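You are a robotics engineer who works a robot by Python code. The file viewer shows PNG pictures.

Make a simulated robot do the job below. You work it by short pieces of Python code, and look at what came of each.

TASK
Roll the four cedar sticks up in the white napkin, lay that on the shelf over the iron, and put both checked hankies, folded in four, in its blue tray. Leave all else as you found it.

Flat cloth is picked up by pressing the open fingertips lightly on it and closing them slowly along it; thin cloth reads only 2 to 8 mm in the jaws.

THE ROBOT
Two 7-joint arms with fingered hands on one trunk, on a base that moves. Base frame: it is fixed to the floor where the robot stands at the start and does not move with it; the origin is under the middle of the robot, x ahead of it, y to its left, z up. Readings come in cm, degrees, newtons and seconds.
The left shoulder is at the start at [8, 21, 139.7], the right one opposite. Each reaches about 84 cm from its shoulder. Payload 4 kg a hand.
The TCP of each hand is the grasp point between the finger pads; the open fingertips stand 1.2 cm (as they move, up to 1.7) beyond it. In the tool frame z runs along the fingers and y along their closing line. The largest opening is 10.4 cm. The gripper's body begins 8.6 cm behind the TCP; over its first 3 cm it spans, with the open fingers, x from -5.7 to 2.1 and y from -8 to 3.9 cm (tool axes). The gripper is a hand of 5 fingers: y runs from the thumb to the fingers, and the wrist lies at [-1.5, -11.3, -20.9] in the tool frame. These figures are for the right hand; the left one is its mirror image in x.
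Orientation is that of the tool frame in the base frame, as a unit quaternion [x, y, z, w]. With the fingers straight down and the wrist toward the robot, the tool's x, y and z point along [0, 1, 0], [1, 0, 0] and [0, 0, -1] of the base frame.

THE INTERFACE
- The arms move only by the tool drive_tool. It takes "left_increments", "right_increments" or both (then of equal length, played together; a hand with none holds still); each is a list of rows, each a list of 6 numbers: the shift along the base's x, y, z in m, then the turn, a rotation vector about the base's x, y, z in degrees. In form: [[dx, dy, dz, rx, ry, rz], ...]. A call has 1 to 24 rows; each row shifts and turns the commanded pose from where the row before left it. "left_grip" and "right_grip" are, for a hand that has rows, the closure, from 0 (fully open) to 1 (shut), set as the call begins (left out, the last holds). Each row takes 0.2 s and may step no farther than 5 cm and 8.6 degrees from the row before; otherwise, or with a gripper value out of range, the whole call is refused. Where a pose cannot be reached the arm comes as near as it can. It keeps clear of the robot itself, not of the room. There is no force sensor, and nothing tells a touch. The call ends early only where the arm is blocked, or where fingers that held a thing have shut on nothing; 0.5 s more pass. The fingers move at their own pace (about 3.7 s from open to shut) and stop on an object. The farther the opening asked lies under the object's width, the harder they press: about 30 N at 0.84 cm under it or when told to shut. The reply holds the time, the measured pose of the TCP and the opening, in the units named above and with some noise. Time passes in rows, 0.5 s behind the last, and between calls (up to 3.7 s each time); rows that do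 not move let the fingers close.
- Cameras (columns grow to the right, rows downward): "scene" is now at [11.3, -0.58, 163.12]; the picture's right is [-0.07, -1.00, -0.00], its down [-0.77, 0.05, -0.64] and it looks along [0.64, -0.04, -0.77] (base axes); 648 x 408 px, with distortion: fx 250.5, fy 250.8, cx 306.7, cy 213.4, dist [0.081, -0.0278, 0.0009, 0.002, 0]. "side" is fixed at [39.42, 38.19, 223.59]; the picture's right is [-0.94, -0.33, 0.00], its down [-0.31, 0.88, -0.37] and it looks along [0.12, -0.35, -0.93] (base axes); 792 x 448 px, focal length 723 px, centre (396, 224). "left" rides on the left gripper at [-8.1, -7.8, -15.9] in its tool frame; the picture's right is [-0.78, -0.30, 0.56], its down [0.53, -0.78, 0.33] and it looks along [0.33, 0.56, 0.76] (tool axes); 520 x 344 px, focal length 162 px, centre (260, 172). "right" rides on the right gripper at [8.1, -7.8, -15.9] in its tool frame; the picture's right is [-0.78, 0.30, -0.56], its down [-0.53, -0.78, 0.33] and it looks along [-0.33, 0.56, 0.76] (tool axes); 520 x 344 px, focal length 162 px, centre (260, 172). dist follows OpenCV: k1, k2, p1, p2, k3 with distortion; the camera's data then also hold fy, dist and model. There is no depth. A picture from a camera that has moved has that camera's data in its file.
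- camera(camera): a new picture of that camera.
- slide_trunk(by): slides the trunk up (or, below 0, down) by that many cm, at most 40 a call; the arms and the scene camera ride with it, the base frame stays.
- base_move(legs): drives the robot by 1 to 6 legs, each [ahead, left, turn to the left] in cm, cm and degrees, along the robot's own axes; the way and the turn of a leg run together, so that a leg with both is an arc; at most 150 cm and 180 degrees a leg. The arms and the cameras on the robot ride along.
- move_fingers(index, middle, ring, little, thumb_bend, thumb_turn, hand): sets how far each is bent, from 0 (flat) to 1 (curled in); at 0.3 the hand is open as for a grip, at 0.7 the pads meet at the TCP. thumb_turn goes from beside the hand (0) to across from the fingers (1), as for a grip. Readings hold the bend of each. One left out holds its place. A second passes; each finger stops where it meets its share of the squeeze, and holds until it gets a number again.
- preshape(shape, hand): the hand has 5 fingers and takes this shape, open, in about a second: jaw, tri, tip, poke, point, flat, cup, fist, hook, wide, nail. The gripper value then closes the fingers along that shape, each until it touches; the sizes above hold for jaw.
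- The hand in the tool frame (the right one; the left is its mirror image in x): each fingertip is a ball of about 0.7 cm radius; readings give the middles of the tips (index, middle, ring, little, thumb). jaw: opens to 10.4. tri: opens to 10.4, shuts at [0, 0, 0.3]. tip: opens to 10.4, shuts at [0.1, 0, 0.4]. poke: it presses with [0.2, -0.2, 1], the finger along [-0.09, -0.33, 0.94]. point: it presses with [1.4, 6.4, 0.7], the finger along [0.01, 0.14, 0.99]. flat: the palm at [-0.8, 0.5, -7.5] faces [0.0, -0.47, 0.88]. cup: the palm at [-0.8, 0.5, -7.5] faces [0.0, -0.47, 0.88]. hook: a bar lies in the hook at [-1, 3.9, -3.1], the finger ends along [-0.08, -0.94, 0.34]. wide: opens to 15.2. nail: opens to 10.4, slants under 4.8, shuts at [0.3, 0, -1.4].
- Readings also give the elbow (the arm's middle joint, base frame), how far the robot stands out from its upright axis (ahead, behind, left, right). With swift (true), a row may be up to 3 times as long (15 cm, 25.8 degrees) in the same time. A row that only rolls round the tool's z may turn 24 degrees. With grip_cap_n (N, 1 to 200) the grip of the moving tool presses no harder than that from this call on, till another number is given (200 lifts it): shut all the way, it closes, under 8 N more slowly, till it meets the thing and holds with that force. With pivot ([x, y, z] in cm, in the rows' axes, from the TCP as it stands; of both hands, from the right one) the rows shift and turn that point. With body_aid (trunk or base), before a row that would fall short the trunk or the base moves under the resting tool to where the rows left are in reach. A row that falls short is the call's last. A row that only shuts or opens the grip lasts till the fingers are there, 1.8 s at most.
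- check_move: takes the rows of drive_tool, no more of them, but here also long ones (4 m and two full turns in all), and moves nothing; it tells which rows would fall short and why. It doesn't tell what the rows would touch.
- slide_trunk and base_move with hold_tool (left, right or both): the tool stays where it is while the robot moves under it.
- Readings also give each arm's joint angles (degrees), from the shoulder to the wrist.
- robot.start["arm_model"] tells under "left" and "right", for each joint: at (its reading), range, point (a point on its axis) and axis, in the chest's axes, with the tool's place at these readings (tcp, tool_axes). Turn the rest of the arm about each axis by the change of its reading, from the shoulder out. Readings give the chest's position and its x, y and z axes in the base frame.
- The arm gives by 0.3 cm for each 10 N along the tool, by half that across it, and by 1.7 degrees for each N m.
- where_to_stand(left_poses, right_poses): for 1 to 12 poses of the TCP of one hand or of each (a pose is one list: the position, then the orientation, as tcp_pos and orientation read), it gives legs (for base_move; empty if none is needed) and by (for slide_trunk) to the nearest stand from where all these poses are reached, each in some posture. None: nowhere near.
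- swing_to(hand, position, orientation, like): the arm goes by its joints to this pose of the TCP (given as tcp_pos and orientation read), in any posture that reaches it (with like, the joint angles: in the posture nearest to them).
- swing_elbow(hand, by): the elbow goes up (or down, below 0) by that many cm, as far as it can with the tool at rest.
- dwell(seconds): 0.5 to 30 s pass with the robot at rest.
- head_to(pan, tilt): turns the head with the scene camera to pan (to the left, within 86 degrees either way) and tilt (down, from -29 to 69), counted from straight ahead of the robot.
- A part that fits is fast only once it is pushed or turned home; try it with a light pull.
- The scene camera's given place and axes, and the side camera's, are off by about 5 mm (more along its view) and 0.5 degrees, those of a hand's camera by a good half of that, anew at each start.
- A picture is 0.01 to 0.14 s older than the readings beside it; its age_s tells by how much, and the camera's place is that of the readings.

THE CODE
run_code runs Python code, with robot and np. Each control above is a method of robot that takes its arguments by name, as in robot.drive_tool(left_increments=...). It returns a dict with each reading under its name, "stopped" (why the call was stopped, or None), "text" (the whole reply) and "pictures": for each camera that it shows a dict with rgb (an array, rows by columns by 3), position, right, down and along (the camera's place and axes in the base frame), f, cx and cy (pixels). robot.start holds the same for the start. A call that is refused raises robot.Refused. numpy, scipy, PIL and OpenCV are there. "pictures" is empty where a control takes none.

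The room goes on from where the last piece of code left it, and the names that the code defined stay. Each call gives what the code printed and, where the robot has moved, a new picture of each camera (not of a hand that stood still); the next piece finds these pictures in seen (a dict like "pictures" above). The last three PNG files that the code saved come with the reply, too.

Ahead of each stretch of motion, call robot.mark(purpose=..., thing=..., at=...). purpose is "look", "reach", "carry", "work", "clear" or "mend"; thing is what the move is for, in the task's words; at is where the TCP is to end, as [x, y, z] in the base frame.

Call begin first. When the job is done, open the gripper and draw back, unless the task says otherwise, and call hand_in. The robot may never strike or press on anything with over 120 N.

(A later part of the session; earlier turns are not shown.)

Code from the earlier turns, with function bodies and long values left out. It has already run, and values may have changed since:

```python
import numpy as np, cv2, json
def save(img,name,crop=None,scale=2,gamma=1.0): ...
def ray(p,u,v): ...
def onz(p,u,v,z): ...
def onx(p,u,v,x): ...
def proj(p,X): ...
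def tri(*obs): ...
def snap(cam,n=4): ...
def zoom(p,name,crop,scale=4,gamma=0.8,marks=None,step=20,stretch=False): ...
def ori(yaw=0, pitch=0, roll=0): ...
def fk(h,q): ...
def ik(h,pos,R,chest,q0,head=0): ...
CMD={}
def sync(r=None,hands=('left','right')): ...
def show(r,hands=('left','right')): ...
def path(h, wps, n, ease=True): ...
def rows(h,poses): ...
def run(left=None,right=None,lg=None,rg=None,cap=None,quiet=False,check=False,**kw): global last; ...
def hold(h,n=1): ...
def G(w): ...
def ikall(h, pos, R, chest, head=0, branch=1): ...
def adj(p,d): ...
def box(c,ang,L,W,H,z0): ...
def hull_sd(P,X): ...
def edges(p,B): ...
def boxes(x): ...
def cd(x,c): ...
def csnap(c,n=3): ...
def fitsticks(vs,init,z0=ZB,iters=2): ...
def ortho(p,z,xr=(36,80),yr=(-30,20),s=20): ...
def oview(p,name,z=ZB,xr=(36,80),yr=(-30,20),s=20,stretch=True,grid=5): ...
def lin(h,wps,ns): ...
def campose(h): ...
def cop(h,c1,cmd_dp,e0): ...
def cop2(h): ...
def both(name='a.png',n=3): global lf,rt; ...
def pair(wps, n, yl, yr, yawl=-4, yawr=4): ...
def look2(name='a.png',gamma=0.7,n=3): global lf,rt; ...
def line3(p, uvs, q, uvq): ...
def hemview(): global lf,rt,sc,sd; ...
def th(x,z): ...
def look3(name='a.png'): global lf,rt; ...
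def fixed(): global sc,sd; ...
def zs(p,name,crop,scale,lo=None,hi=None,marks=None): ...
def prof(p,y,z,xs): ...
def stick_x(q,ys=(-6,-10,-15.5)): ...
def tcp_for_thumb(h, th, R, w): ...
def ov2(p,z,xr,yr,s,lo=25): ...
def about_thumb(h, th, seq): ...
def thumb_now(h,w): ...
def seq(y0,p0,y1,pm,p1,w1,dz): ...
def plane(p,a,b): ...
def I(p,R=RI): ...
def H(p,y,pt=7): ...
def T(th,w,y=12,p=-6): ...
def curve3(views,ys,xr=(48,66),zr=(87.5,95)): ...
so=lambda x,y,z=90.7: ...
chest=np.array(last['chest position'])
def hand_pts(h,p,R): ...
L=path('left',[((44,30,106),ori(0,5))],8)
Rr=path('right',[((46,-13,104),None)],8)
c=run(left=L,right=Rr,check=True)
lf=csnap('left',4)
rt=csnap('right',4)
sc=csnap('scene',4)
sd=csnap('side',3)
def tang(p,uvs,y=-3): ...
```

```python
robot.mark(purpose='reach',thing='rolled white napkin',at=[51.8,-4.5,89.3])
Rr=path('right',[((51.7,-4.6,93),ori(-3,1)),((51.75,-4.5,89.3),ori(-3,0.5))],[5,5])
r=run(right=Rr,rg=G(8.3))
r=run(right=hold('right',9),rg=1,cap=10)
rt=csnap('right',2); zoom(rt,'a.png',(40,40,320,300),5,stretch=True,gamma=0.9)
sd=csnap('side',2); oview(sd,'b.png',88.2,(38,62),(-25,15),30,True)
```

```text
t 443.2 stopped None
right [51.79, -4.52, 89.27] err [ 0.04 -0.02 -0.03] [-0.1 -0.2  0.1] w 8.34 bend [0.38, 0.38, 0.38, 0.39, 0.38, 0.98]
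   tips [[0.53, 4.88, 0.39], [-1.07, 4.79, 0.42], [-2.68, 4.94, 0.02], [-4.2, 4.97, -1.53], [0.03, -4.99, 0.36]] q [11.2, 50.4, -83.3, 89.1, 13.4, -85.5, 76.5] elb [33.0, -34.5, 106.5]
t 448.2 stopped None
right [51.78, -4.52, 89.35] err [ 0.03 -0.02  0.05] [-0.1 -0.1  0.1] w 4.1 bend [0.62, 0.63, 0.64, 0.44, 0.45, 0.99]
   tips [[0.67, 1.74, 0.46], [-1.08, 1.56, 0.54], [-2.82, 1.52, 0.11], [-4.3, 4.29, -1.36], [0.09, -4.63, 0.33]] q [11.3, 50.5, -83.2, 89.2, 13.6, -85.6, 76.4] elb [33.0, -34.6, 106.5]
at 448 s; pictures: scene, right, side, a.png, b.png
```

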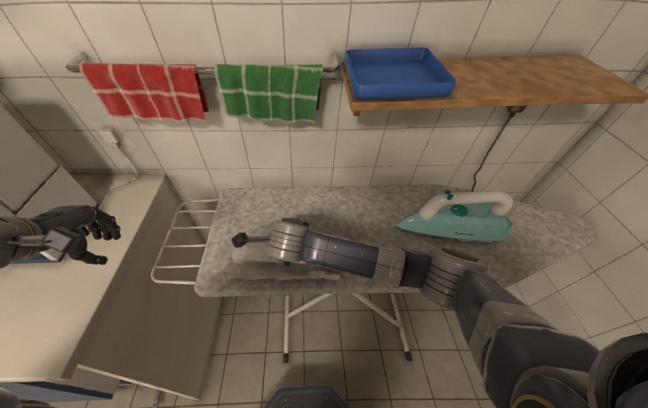

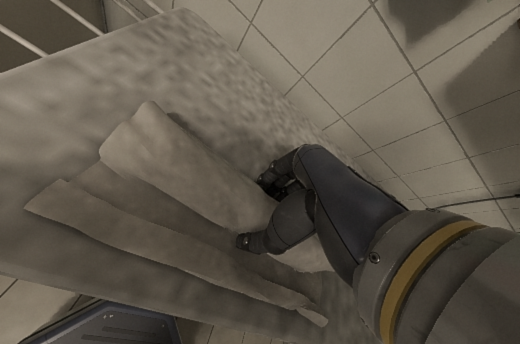

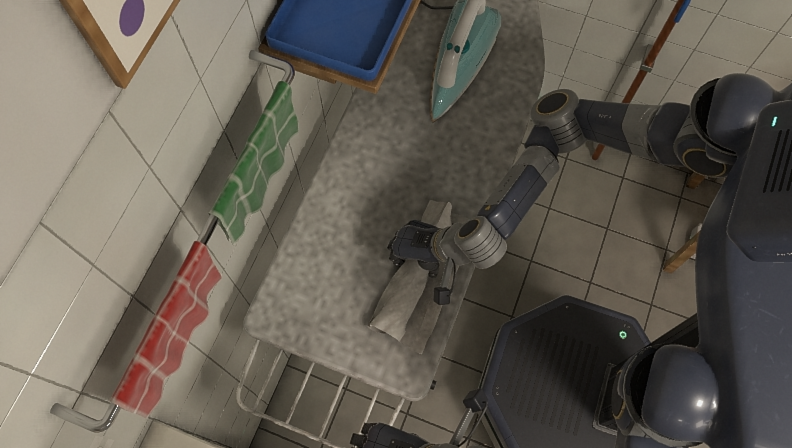

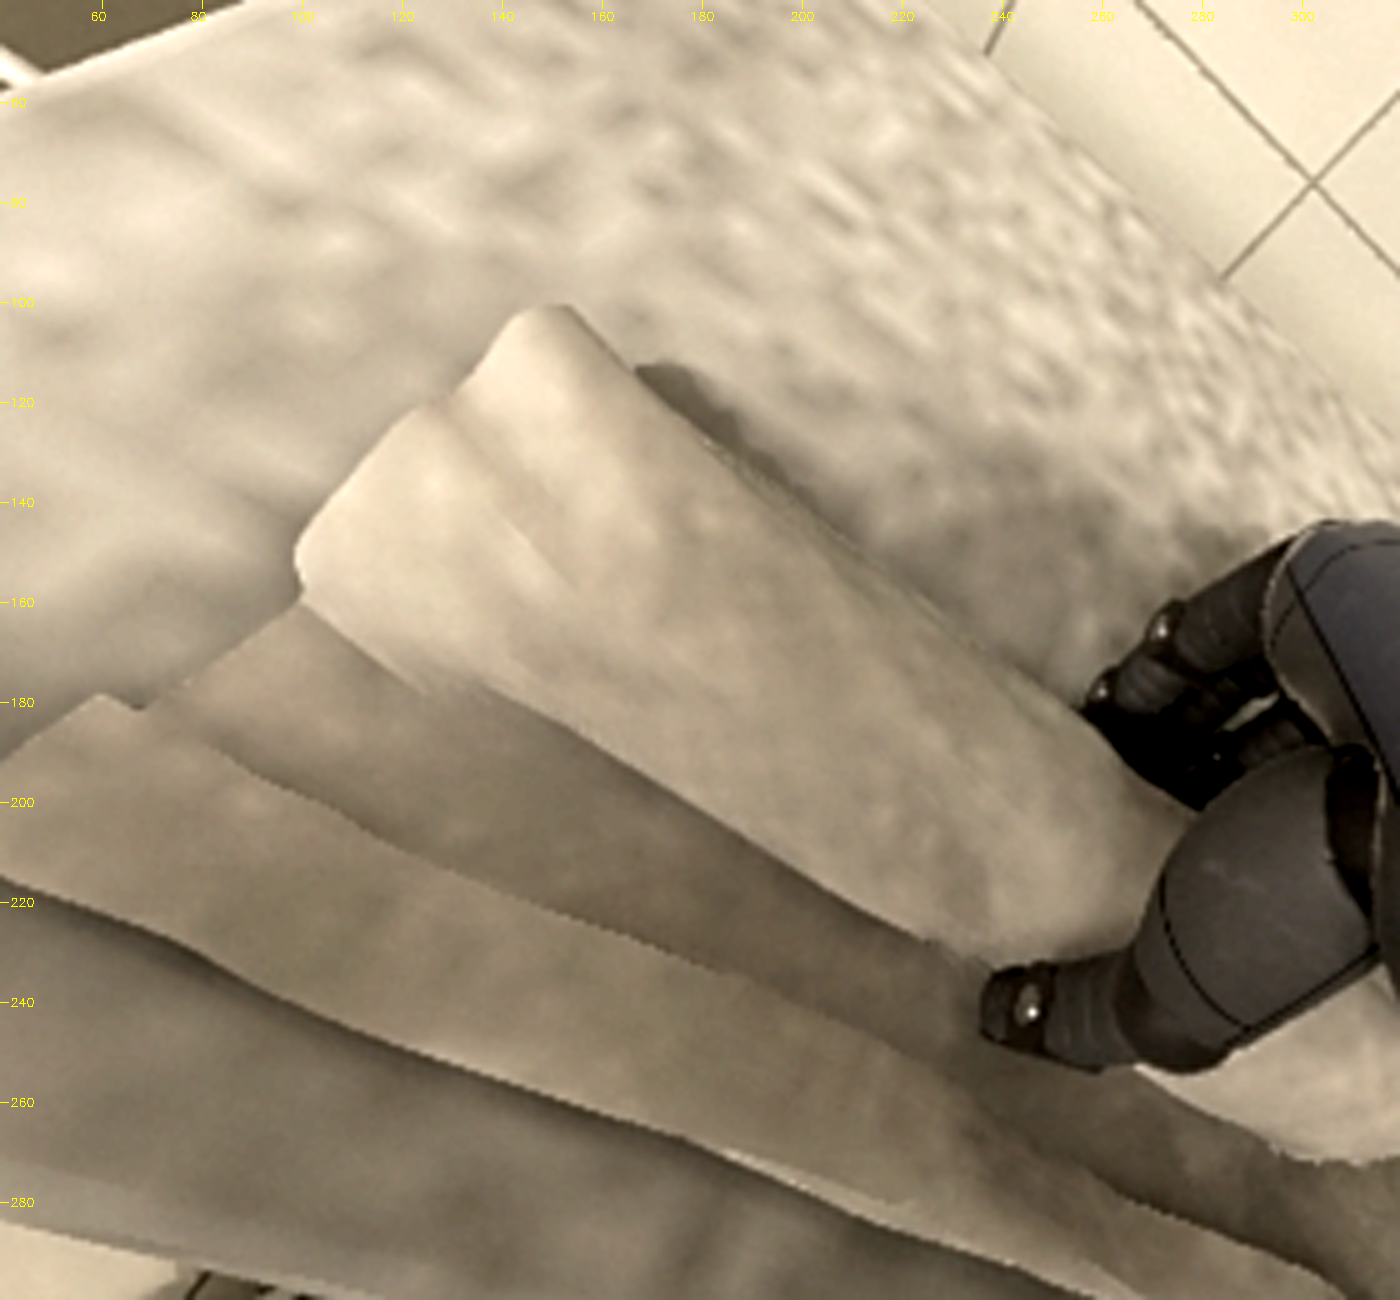

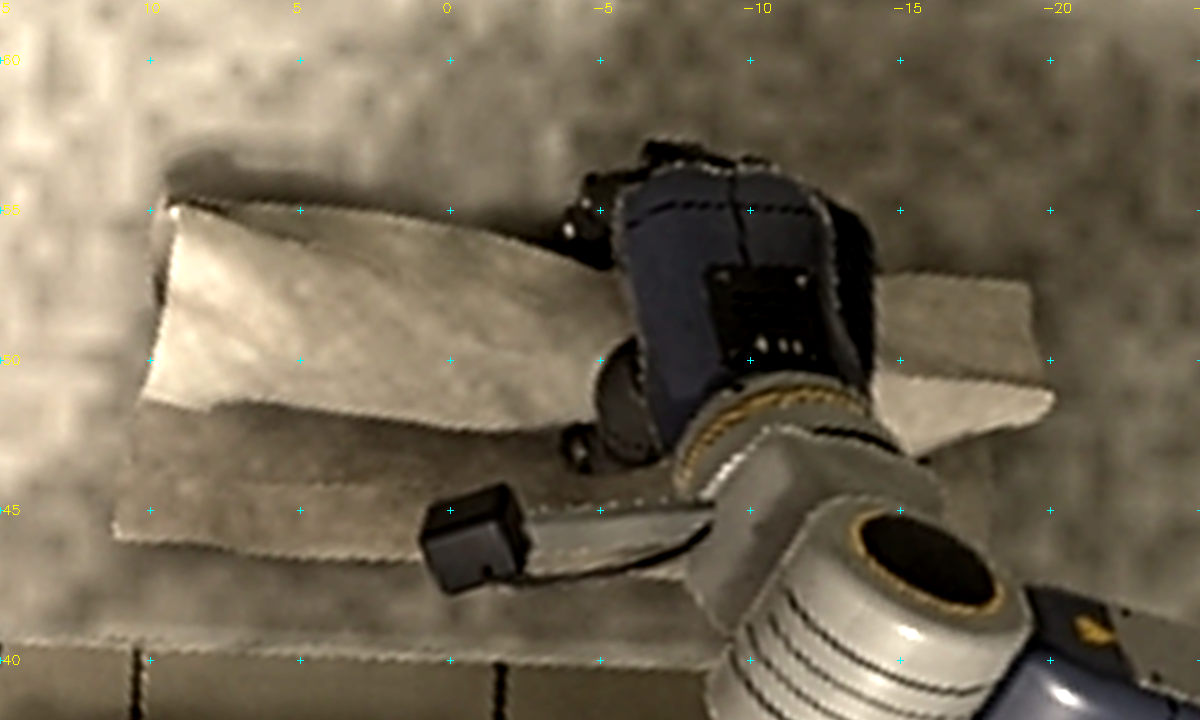

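```python
robot.mark(purpose='carry',thing='rolled white napkin',at=[70,-60,126])
Rr=path('right',[((51.75,-4.5,92),None),((51.7,-5,100),None)],[4,5])
r=run(right=Rr)
rt=csnap('right',2); zoom(rt,'a.png',(20,40,340,344),4,stretch=True,gamma=0.9)
lf=csnap('left',2); zoom(lf,'b.png',(300,0,520,200),5,stretch=True,gamma=0.9)
sc=csnap('scene',2); zoom(sc,'c.png',(200,170,380,300),7,stretch=True)
```

```text
t 450.5 stopped None
right [51.69, -5.0, 100.02] err [-0.01  0.    0.02] [-0.1  0.   0.1] w 4.16 bend [0.62, 0.63, 0.64, 0.44, 0.45, 0.99]
   tips [[0.63, 1.6, 0.54], [-1.08, 1.56, 0.54], [-2.82, 1.52, 0.11], [-4.3, 4.29, -1.36], [0.09, -4.63, 0.33]] q [8.9, 60.7, -73.0, 97.1, 23.6, -99.6, 72.3] elb [36.1, -34.0, 110.6]
at 452 s; pictures: scene, right, side, a.png, b.png, c.png
```

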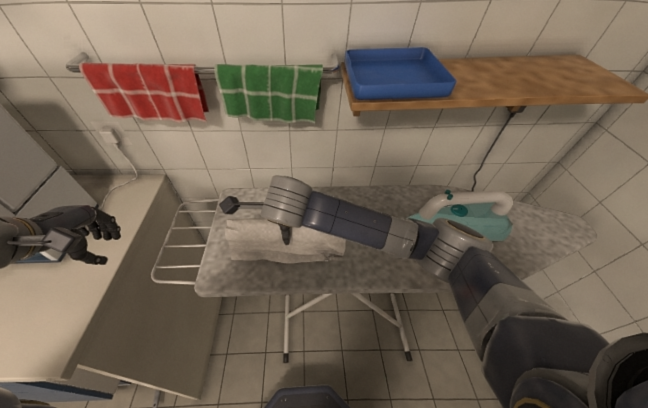

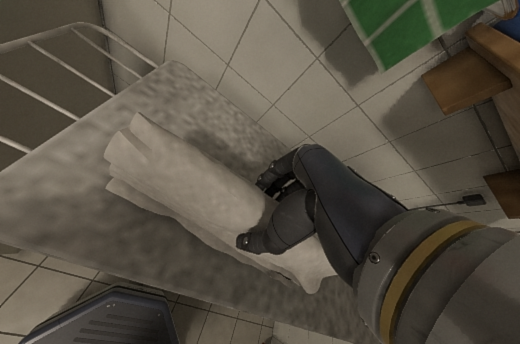

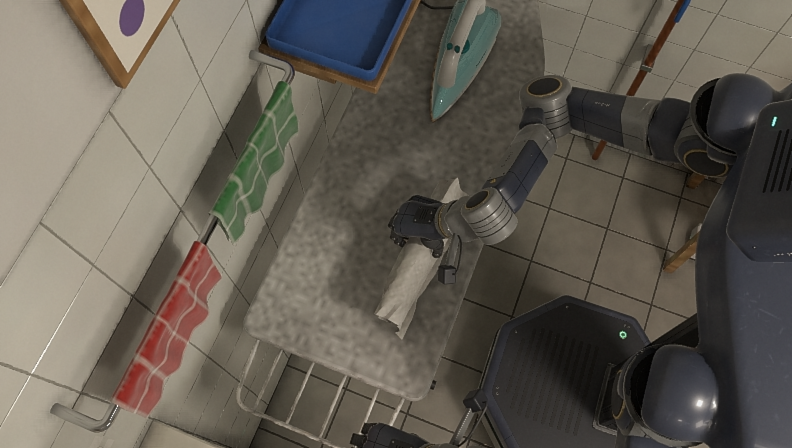

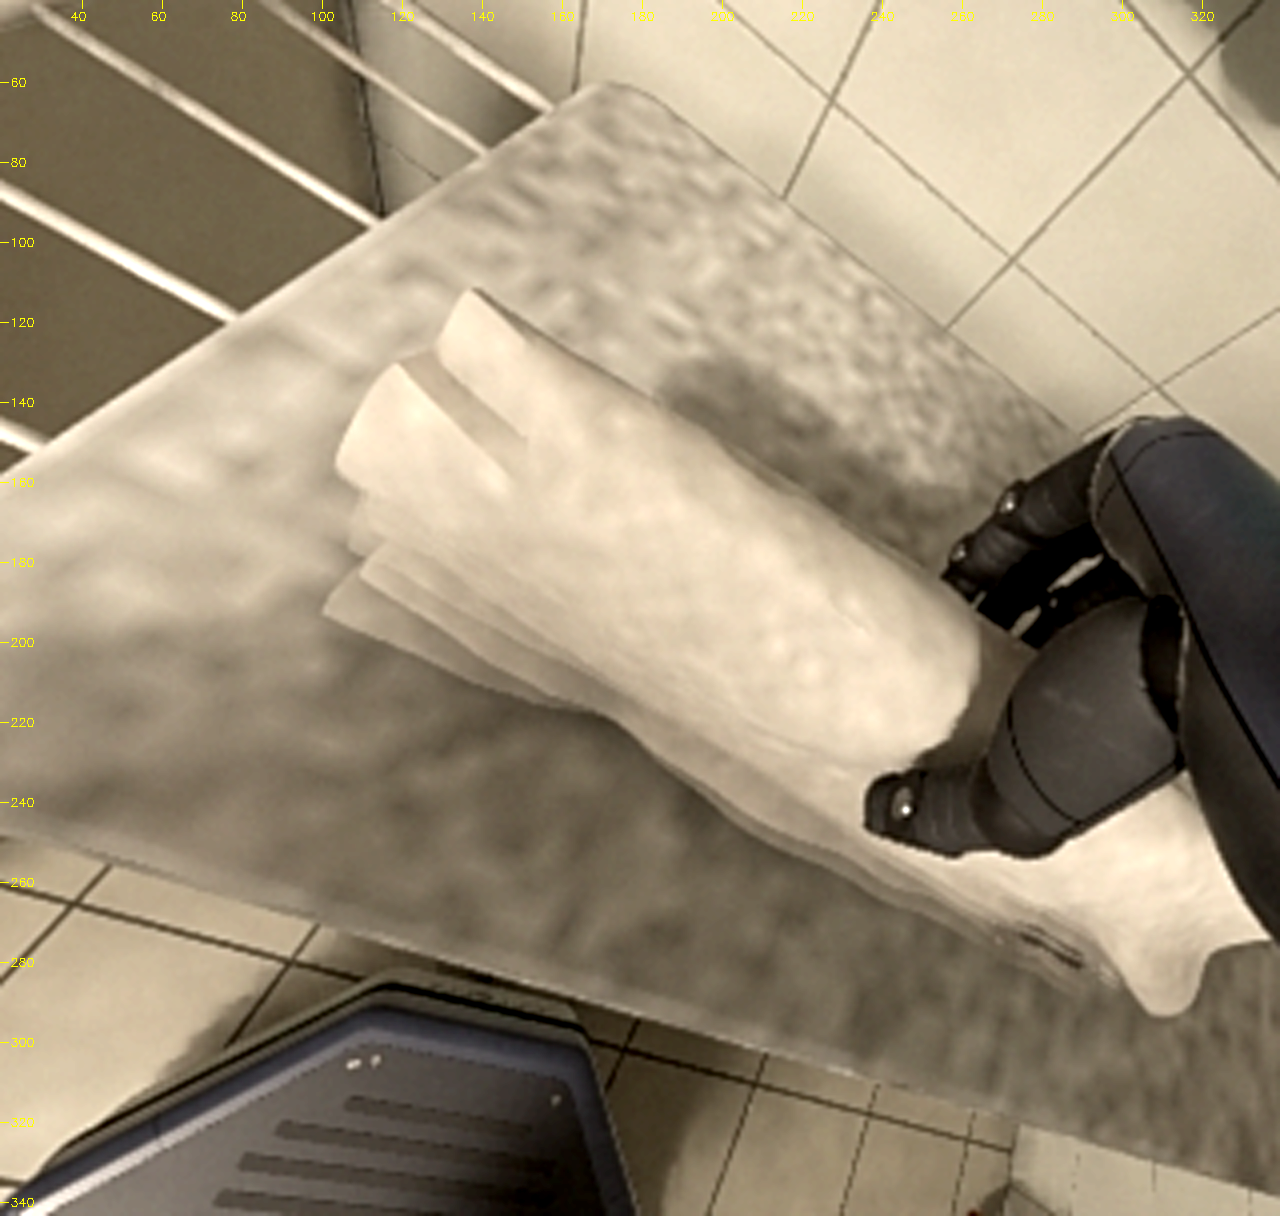

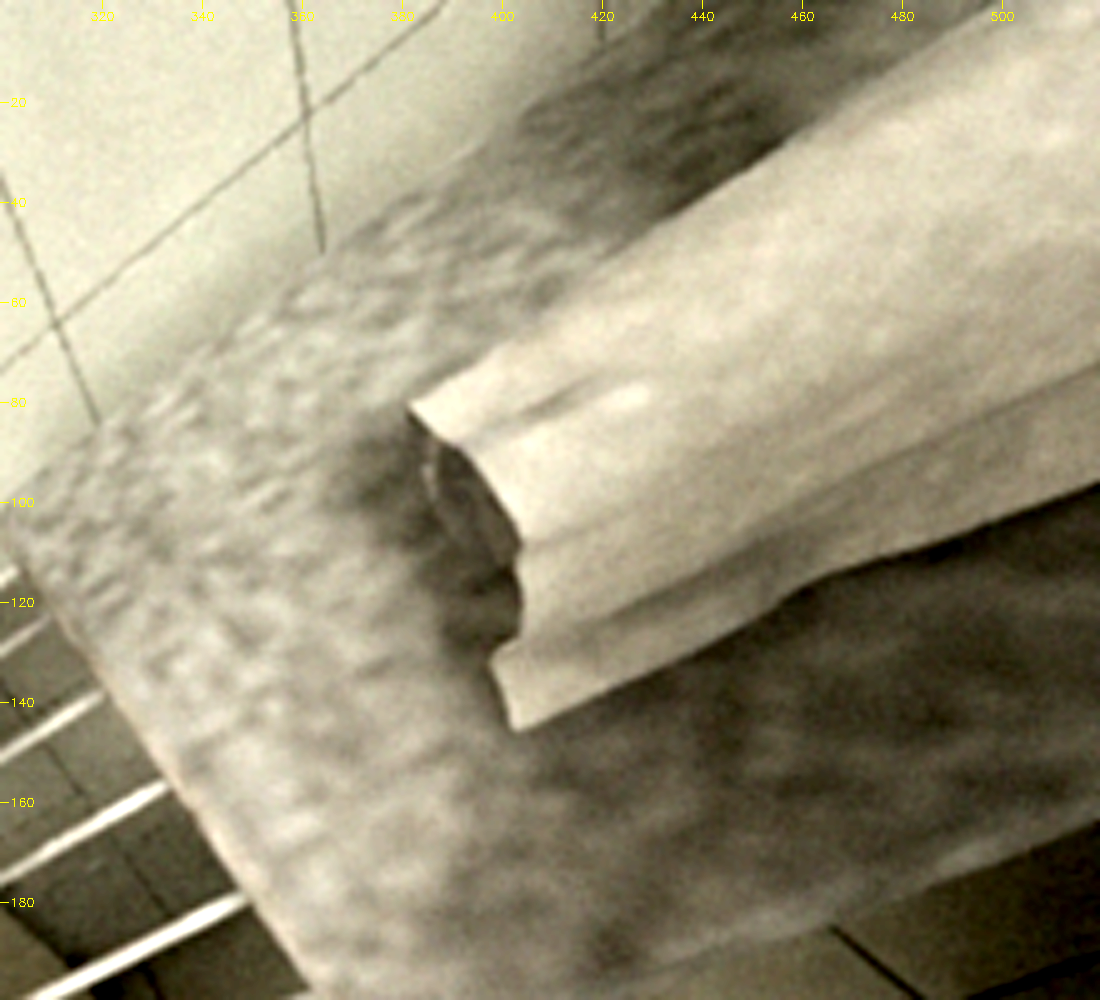

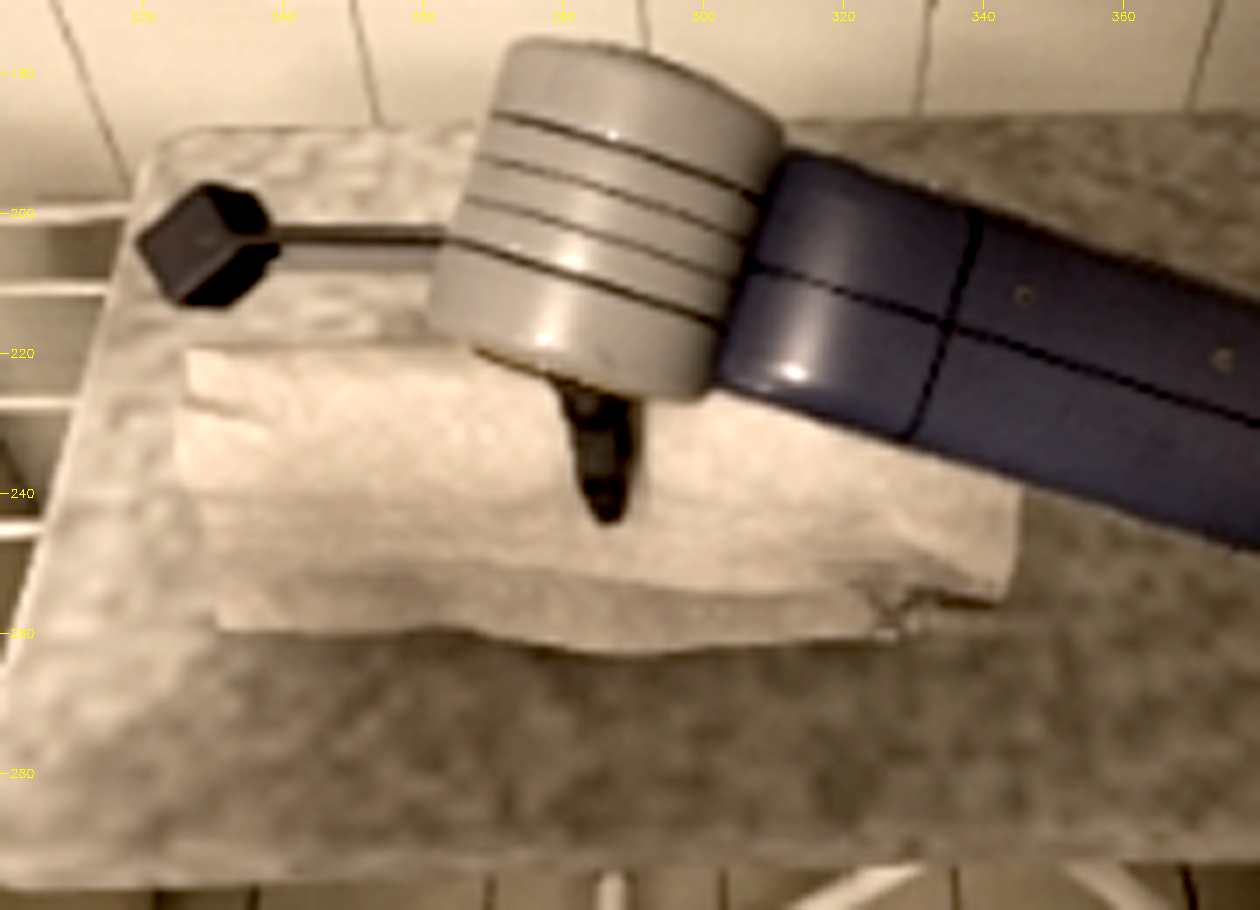

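```python
robot.mark(purpose='carry',thing='rolled white napkin',at=[69,-60,125.5])
r=robot.slide_trunk(by=19); last=r
r=robot.base_move(legs=[[7.3,0,0]]); last=r; sync(); show(r)
print(r['robot x, y, heading'],r['chest position'],r['trunk travel left (down, up)'])
sc=csnap('scene',2); zoom(sc,'c.png',(280,40,648,260),4,stretch=True)
```

```text
t 456.6 stopped None
left [51.55, 30.0, 124.81] err [0. 0. 0.] [0. 0. 0.] w 3.7 bend [0.56, 0.56, 0.56, 0.56, 0.56, 1.0]
   tips [[-0.52, 2.58, 0.38], [1.15, 2.5, 0.39], [2.84, 2.57, 0.09], [4.23, 2.66, -1.13], [-0.03, -2.62, 0.23]] q [100.0, 69.8, -77.2, 120.9, 66.5, -70.5, 16.5] elb [11.6, 41.2, 133.9]
right [59.38, -4.99, 118.8] err [0. 0. 0.] [0. 0. 0.] w 4.16 bend [0.62, 0.63, 0.64, 0.44, 0.45, 0.99]
   tips [[0.63, 1.6, 0.54], [-1.08, 1.56, 0.54], [-2.82, 1.52, 0.11], [-4.3, 4.29, -1.36], [0.09, -4.63, 0.33]] q [8.9, 60.9, -73.0, 97.1, 23.8, -99.6, 72.4] elb [43.4, -34.0, 129.6]
[10.69, -6.98, -0.2] [10.98, -6.84, 144.64] [-82.2, 1.8]
at 457 s; pictures: scene, right, left, side, c.png
```

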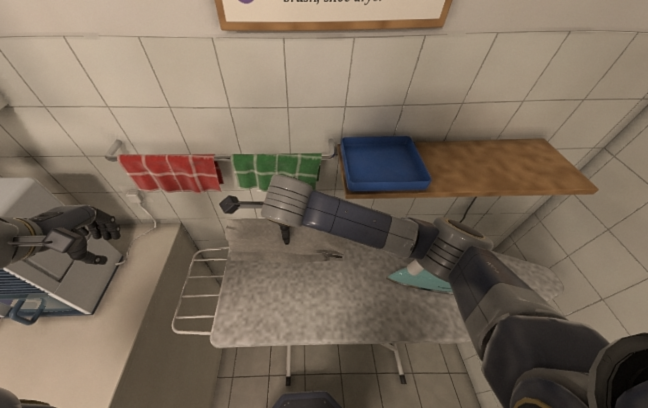

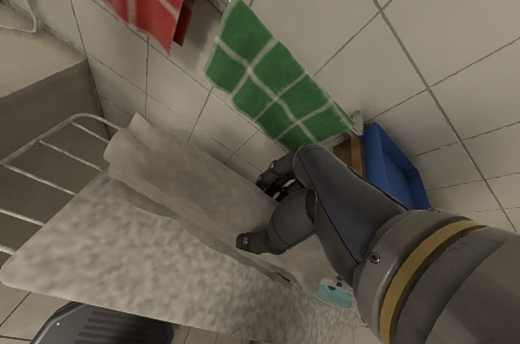

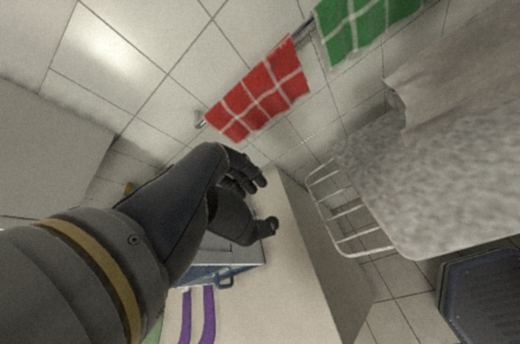

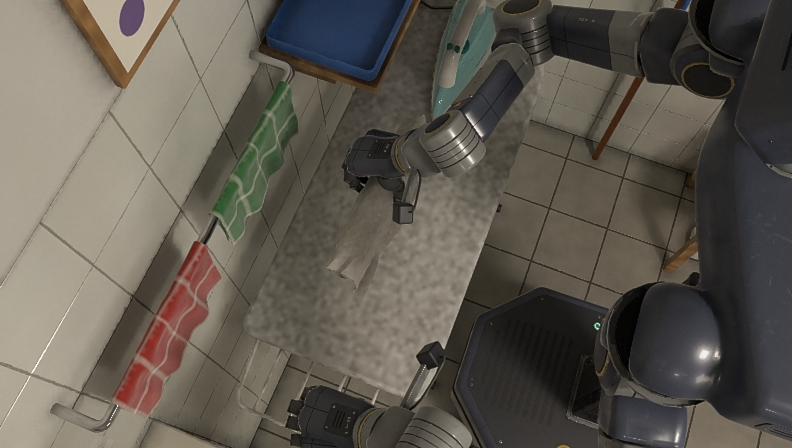

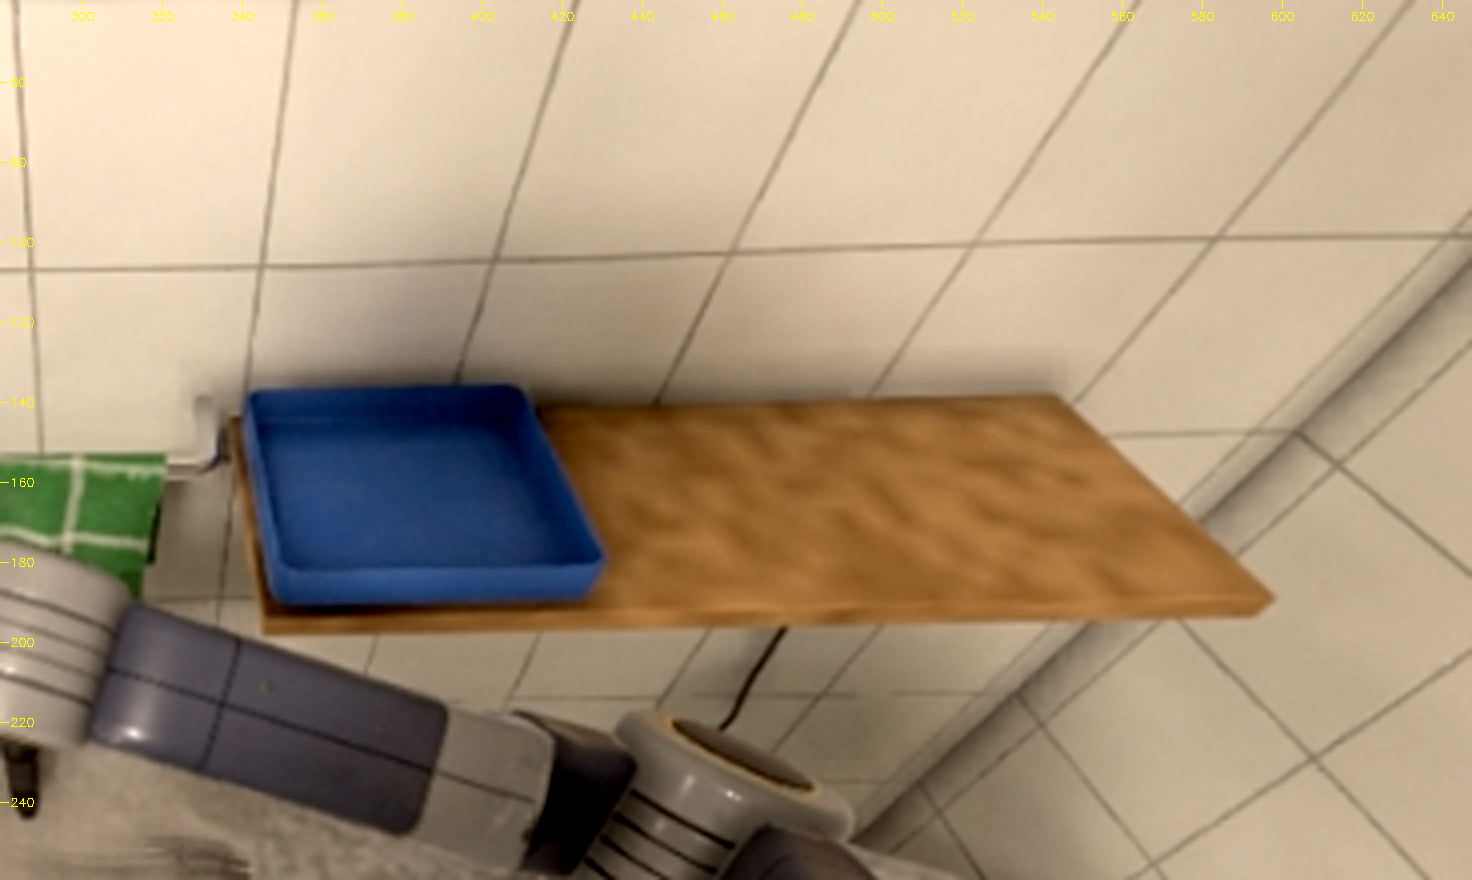

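```python
for uv in [(598,189),(544,138),(345,193),(337,144),(480,191),(480,140)]: print(uv,onz(sc,*uv,124.2).round(1))
for uv in [(341,138),(410,136),(430,180),(348,182)]: print('rim',uv,onz(sc,*uv,127.3).round(1))
CMD['right'][1]=ori(-3,0.5); CMD['left'][1]=ori(0,5)
Rr=path('right',[((57.5,-13,127),ori(-3,1)),((57,-31,135),ori(-2,3)),((62,-50,136.5),ori(-1,6)),((70,-59,135.8),ori(-1,9)),((76,-60,133.5),ori(-1,12))],[5,5,5,4,5])
c=run(right=Rr,check=True)
if 'every row' in c['text']:
    r=run(right=Rr)
    rt=csnap('right',2); zoom(rt,'a.png',(20,40,420,344),3,stretch=True,gamma=0.9)
    sc=csnap('scene',2); zoom(sc,'c.png',(400,70,620,220),6,stretch=True)
```

```text
(598, 189) [ 60.8 -77.7 124.2]
(544, 138) [ 81.4 -78.7 124.2]
(345, 193) [ 63.4 -19.5 124.2]
(337, 144) [ 83.6 -20.3 124.2]
(480, 191) [ 62.  -51.2 124.2]
(480, 140) [ 82.  -61.2 124.2]
rim (341, 138) [ 81.8 -20.9 127.3]
rim (410, 136) [ 81.2 -40.  127.3]
rim (430, 180) [ 63.3 -38.8 127.3]
rim (348, 182) [ 64.  -19.9 127.3]
right rows 24 max step 4.33 0.75
every row is in reach
right fingertips at the last pose, as now bent (base frame): [[77.3, -59.5, 133.5], [77.3, -61.2, 133.5], [77.1, -62.9, 133.9], [79.5, -64.4, 135.9], [71.2, -59.9, 132.4]]
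t 464.0 stopped None
right [75.68, -60.1, 133.73] err [-0.32 -0.1   0.23] [-0.2  0.1  0.2] w 4.16 bend [0.62, 0.63, 0.64, 0.44, 0.45, 0.99]
   tips [[0.63, 1.6, 0.54], [-1.09, 1.61, 0.35], [-2.82, 1.52, 0.11], [-4.3, 4.29, -1.36], [0.09, -4.63, 0.33]] q [54.9, 82.5, -47.7, 45.1, 68.5, -65.9, -20.1] elb [33.8, -53.21, 139.5]
at 464 s; pictures: scene, right, side, a.png, c.png
```

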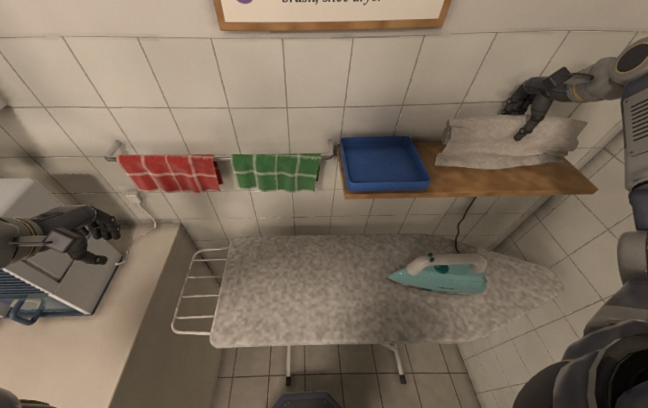

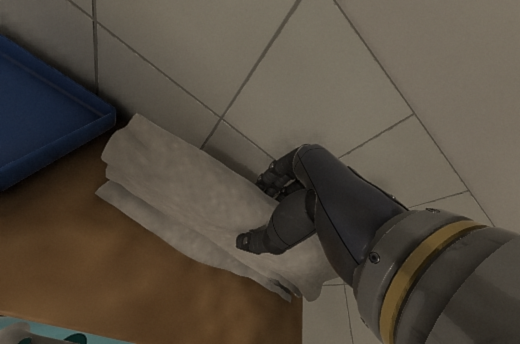

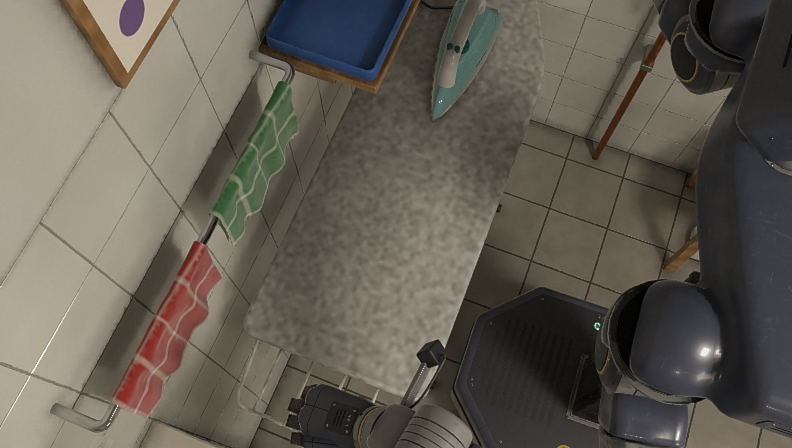

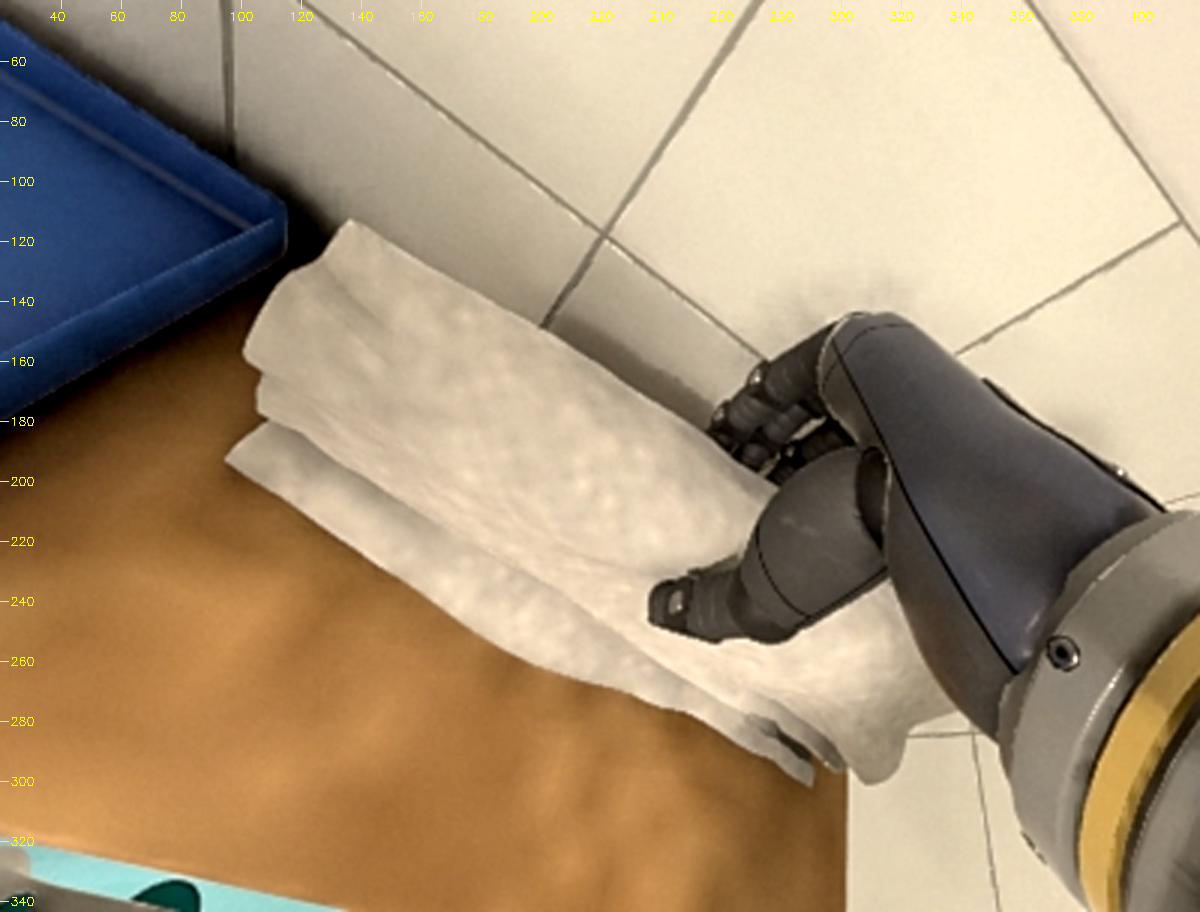

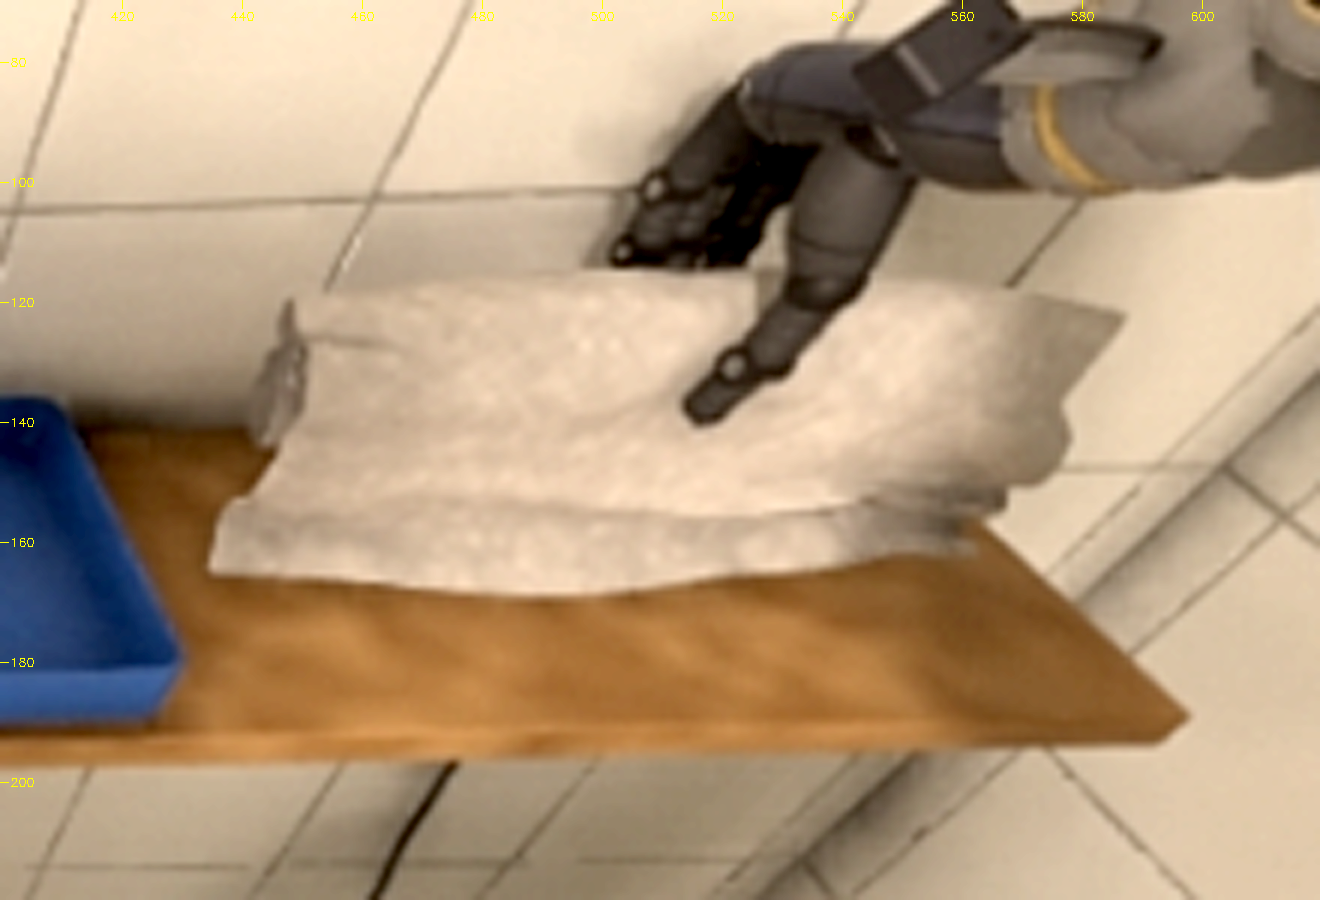

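```python
print('tail L',tri((rt,95,193),(sc,434.5,165)))
print('tail R',tri((rt,290,301),(sc,562,161.5)))
print('roll L top',tri((rt,136,113),(sc,448,119.5)))
print('tray corner',tri((rt,113,110),(sc,409,137)))
print(curve3([(rt,[(95,193),(130,218),(160,239),(195,260),(230,272),(255,280),(290,301)]),(sc,[(434.5,165),(460,167),(490,169.5),(510,168),(530,165),(550,162),(562,161.5)])],[-48,-54,-60,-66,-71],(66,80),(122,134)))
print(curve3([(rt,[(115,182),(150,205),(190,230),(230,255),(260,273)]),(sc,[(440,153),(470,153),(500,155),(525,156),(545,154)])],[-48,-54,-60,-66],(66,80),(122,134)))
for uv in [(0,318),(60,328),(130,343)]: print('front edge',onz(rt,*uv,124.2).round(1),onz(rt,*uv,125.2).round(1))
for uv in [(301,300),(301,340)]: print('right edge',onz(rt,*uv,124.2).round(1),onz(rt,*uv,125.2).round(1))
for uv in [(598,189),(580,172),(480,191)]: print('sc',onz(sc,*uv,124.2).round(1),onz(sc,*uv,125.2).round(1))
```

```text
tail L (array([ 72.56, -44.87, 123.92]), [0.06, 0.06])
tail R (array([ 68.7 , -73.43, 126.18]), [0.0, 0.0])
roll L top (array([ 76.53, -45.39, 134.52]), [0.05, 0.05])
tray corner (array([ 81.57, -40.04, 126.92]), [0.14, 0.14])
[([71.9, -48.0, 123.85], 0.0), ([70.6, -54.0, 123.85], 0.02), ([70.0, -60.0, 123.6], 0.03), ([70.05, -66.0, 124.1], 0.02), ([69.15, -71.0, 125.8], 0.01)]
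[([73.05, -48.0, 127.1], 0.03), ([72.05, -54.0, 127.3], 0.02), ([71.3, -60.0, 127.0], 0.02), ([70.5, -66.0, 127.05], 0.01)]
front edge [ 62.3 -46.8 124.2] [ 62.4 -47.  125.2]
front edge [ 62.3 -50.4 124.2] [ 62.4 -50.4 125.2]
front edge [ 62.1 -55.8 124.2] [ 62.2 -55.6 125.2]
right edge [ 69.7 -78.  124.2] [ 69.5 -76.9 125.2]
right edge [ 64.9 -77.9 124.2] [ 64.9 -76.8 125.2]
sc [ 60.8 -77.7 124.2] [ 59.9 -76.1 125.2]
sc [ 66.8 -78.  124.2] [ 65.7 -76.4 125.2]
sc [ 62.  -51.3 124.2] [ 61.  -50.3 125.2]
at 464 s; pictures: none, as the robot has not moved
```

```python
Rr=path('right',[((74.2,-60,132.6),ori(1,11)),((71.5,-60,130.2),ori(3,8)),((69.2,-60,127.4),ori(4,3)),((68.4,-60,125.75),ori(4,0.5))],[3,4,4,4])
c=run(right=Rr,check=True)
if 'every row' in c['text']:
    r=run(right=Rr)
    rt=csnap('right',2); zoom(rt,'a.png',(20,40,420,344),3,stretch=True,gamma=0.9)
    sc=csnap('scene',2); zoom(sc,'c.png',(400,90,620,220),6,stretch=True)
```

```text
right rows 15 max step 1.01 1.27
every row is in reach
right fingertips at the last pose, as now bent (base frame): [[69.6, -59.4, 125.5], [69.7, -61.1, 125.6], [69.7, -62.8, 125.9], [72.6, -64.1, 127.3], [63.5, -60.3, 125.6]]
t 467.8 stopped None
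right [68.07, -60.07, 126.01] err [-0.33 -0.07  0.26] [-0.3  0.1  0.1] w 4.16 bend [0.62, 0.63, 0.64, 0.44, 0.45, 0.99]
   tips [[0.63, 1.6, 0.54], [-1.09, 1.61, 0.35], [-2.82, 1.52, 0.11], [-4.3, 4.29, -1.36], [0.09, -4.63, 0.33]] q [62.8, 74.9, -51.8, 54.8, 68.5, -75.1, -23.5] elb [29.7, -54.3, 135.7]
at 468 s; pictures: scene, right, side, a.png, c.png
```

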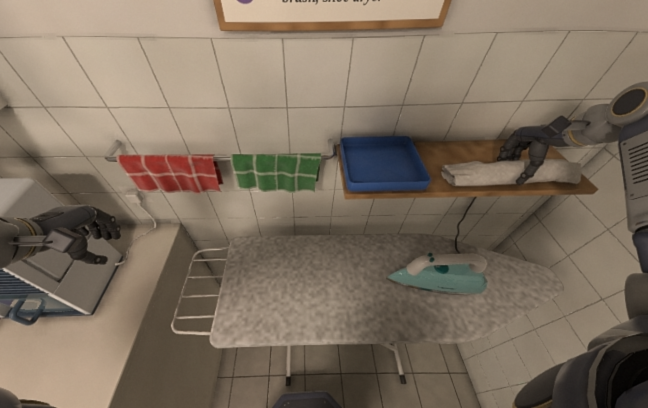

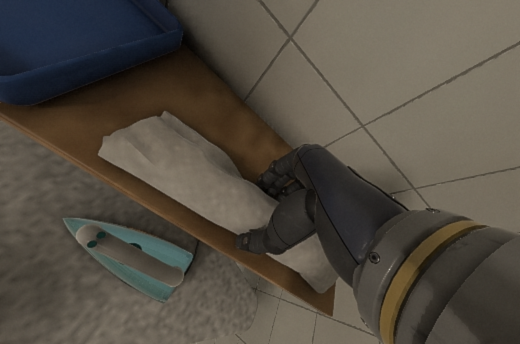

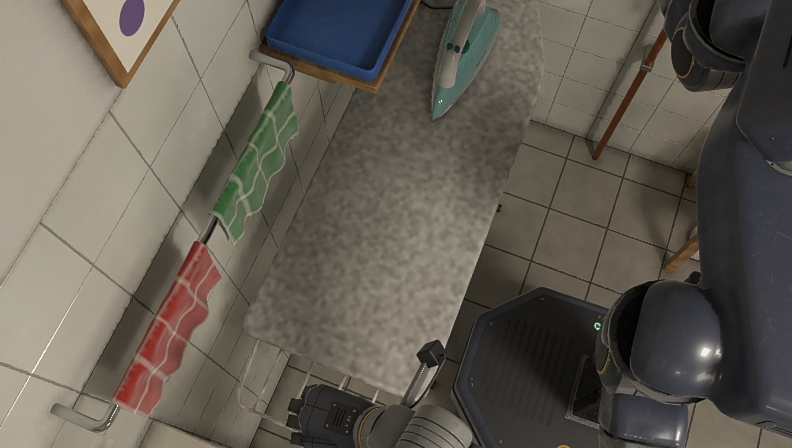

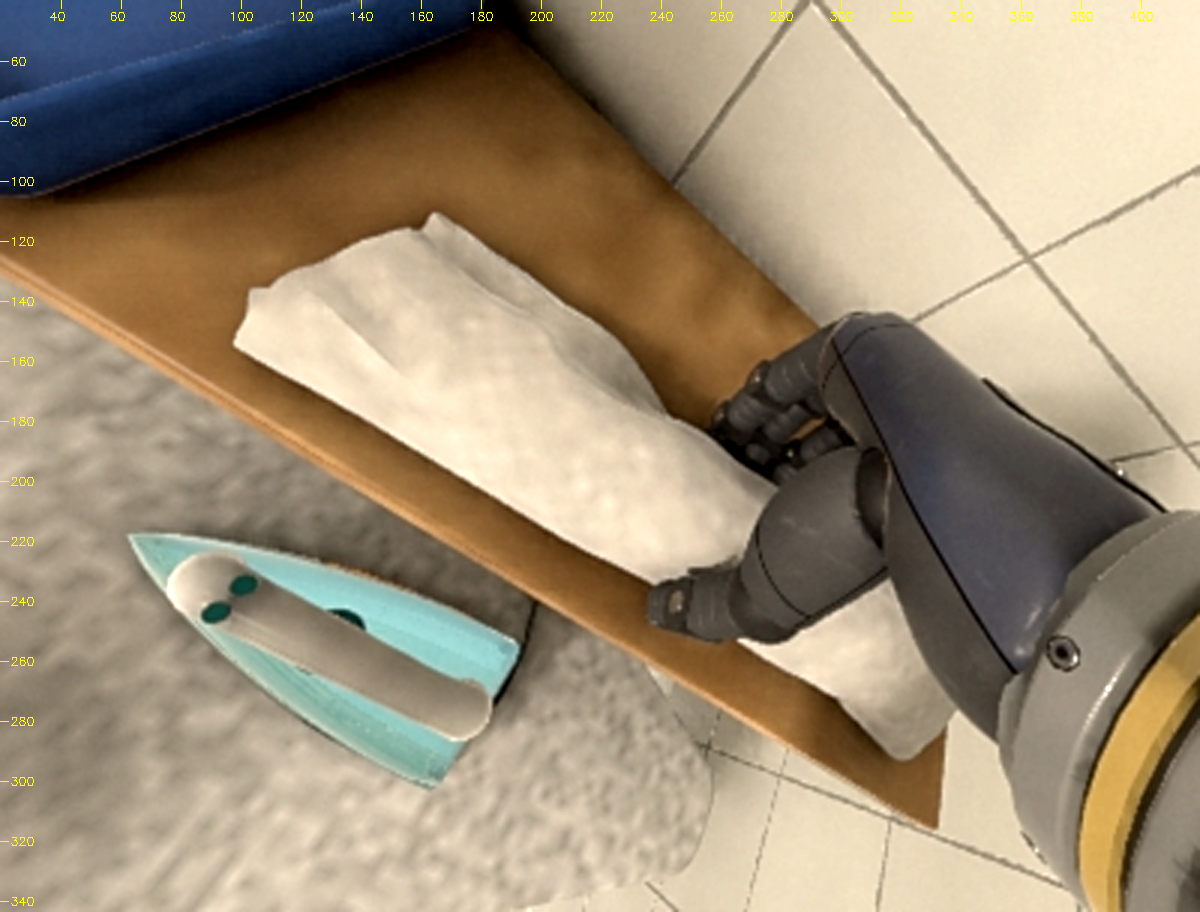

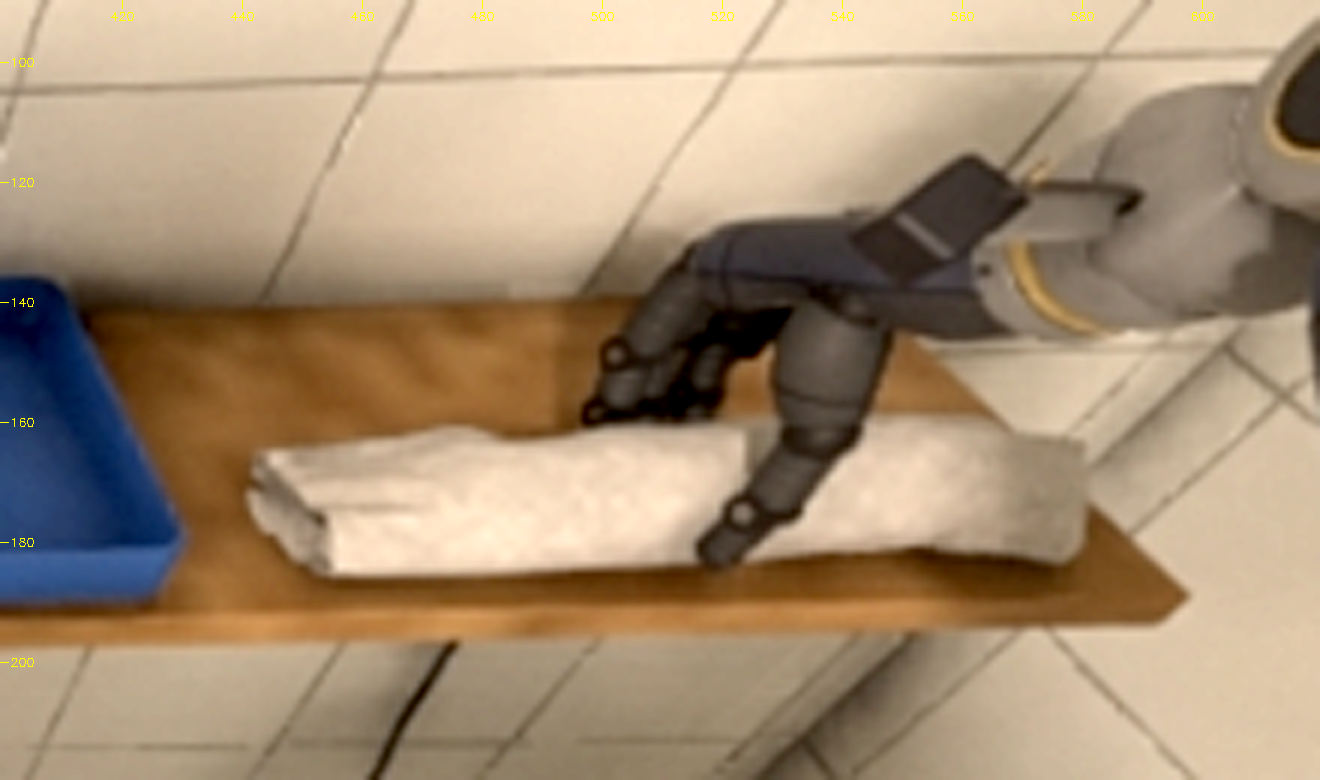

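```python
Rr=lin('right',[((68.5,-60,125.05),None)],[3])
r=run(right=Rr)
```

```text
t 468.7 stopped None
right [68.06, -60.02, 125.52] err [-0.44 -0.02  0.47] [-0.2  0.   0.1] w 4.16 bend [0.62, 0.63, 0.64, 0.44, 0.45, 0.99]
   tips [[0.63, 1.6, 0.54], [-1.09, 1.61, 0.35], [-2.82, 1.52, 0.11], [-4.3, 4.29, -1.36], [0.09, -4.63, 0.33]] q [62.7, 74.3, -51.8, 54.6, 68.2, -74.6, -23.8] elb [29.7, -54.2, 135.4]
at 469 s; pictures: scene, right, side
```

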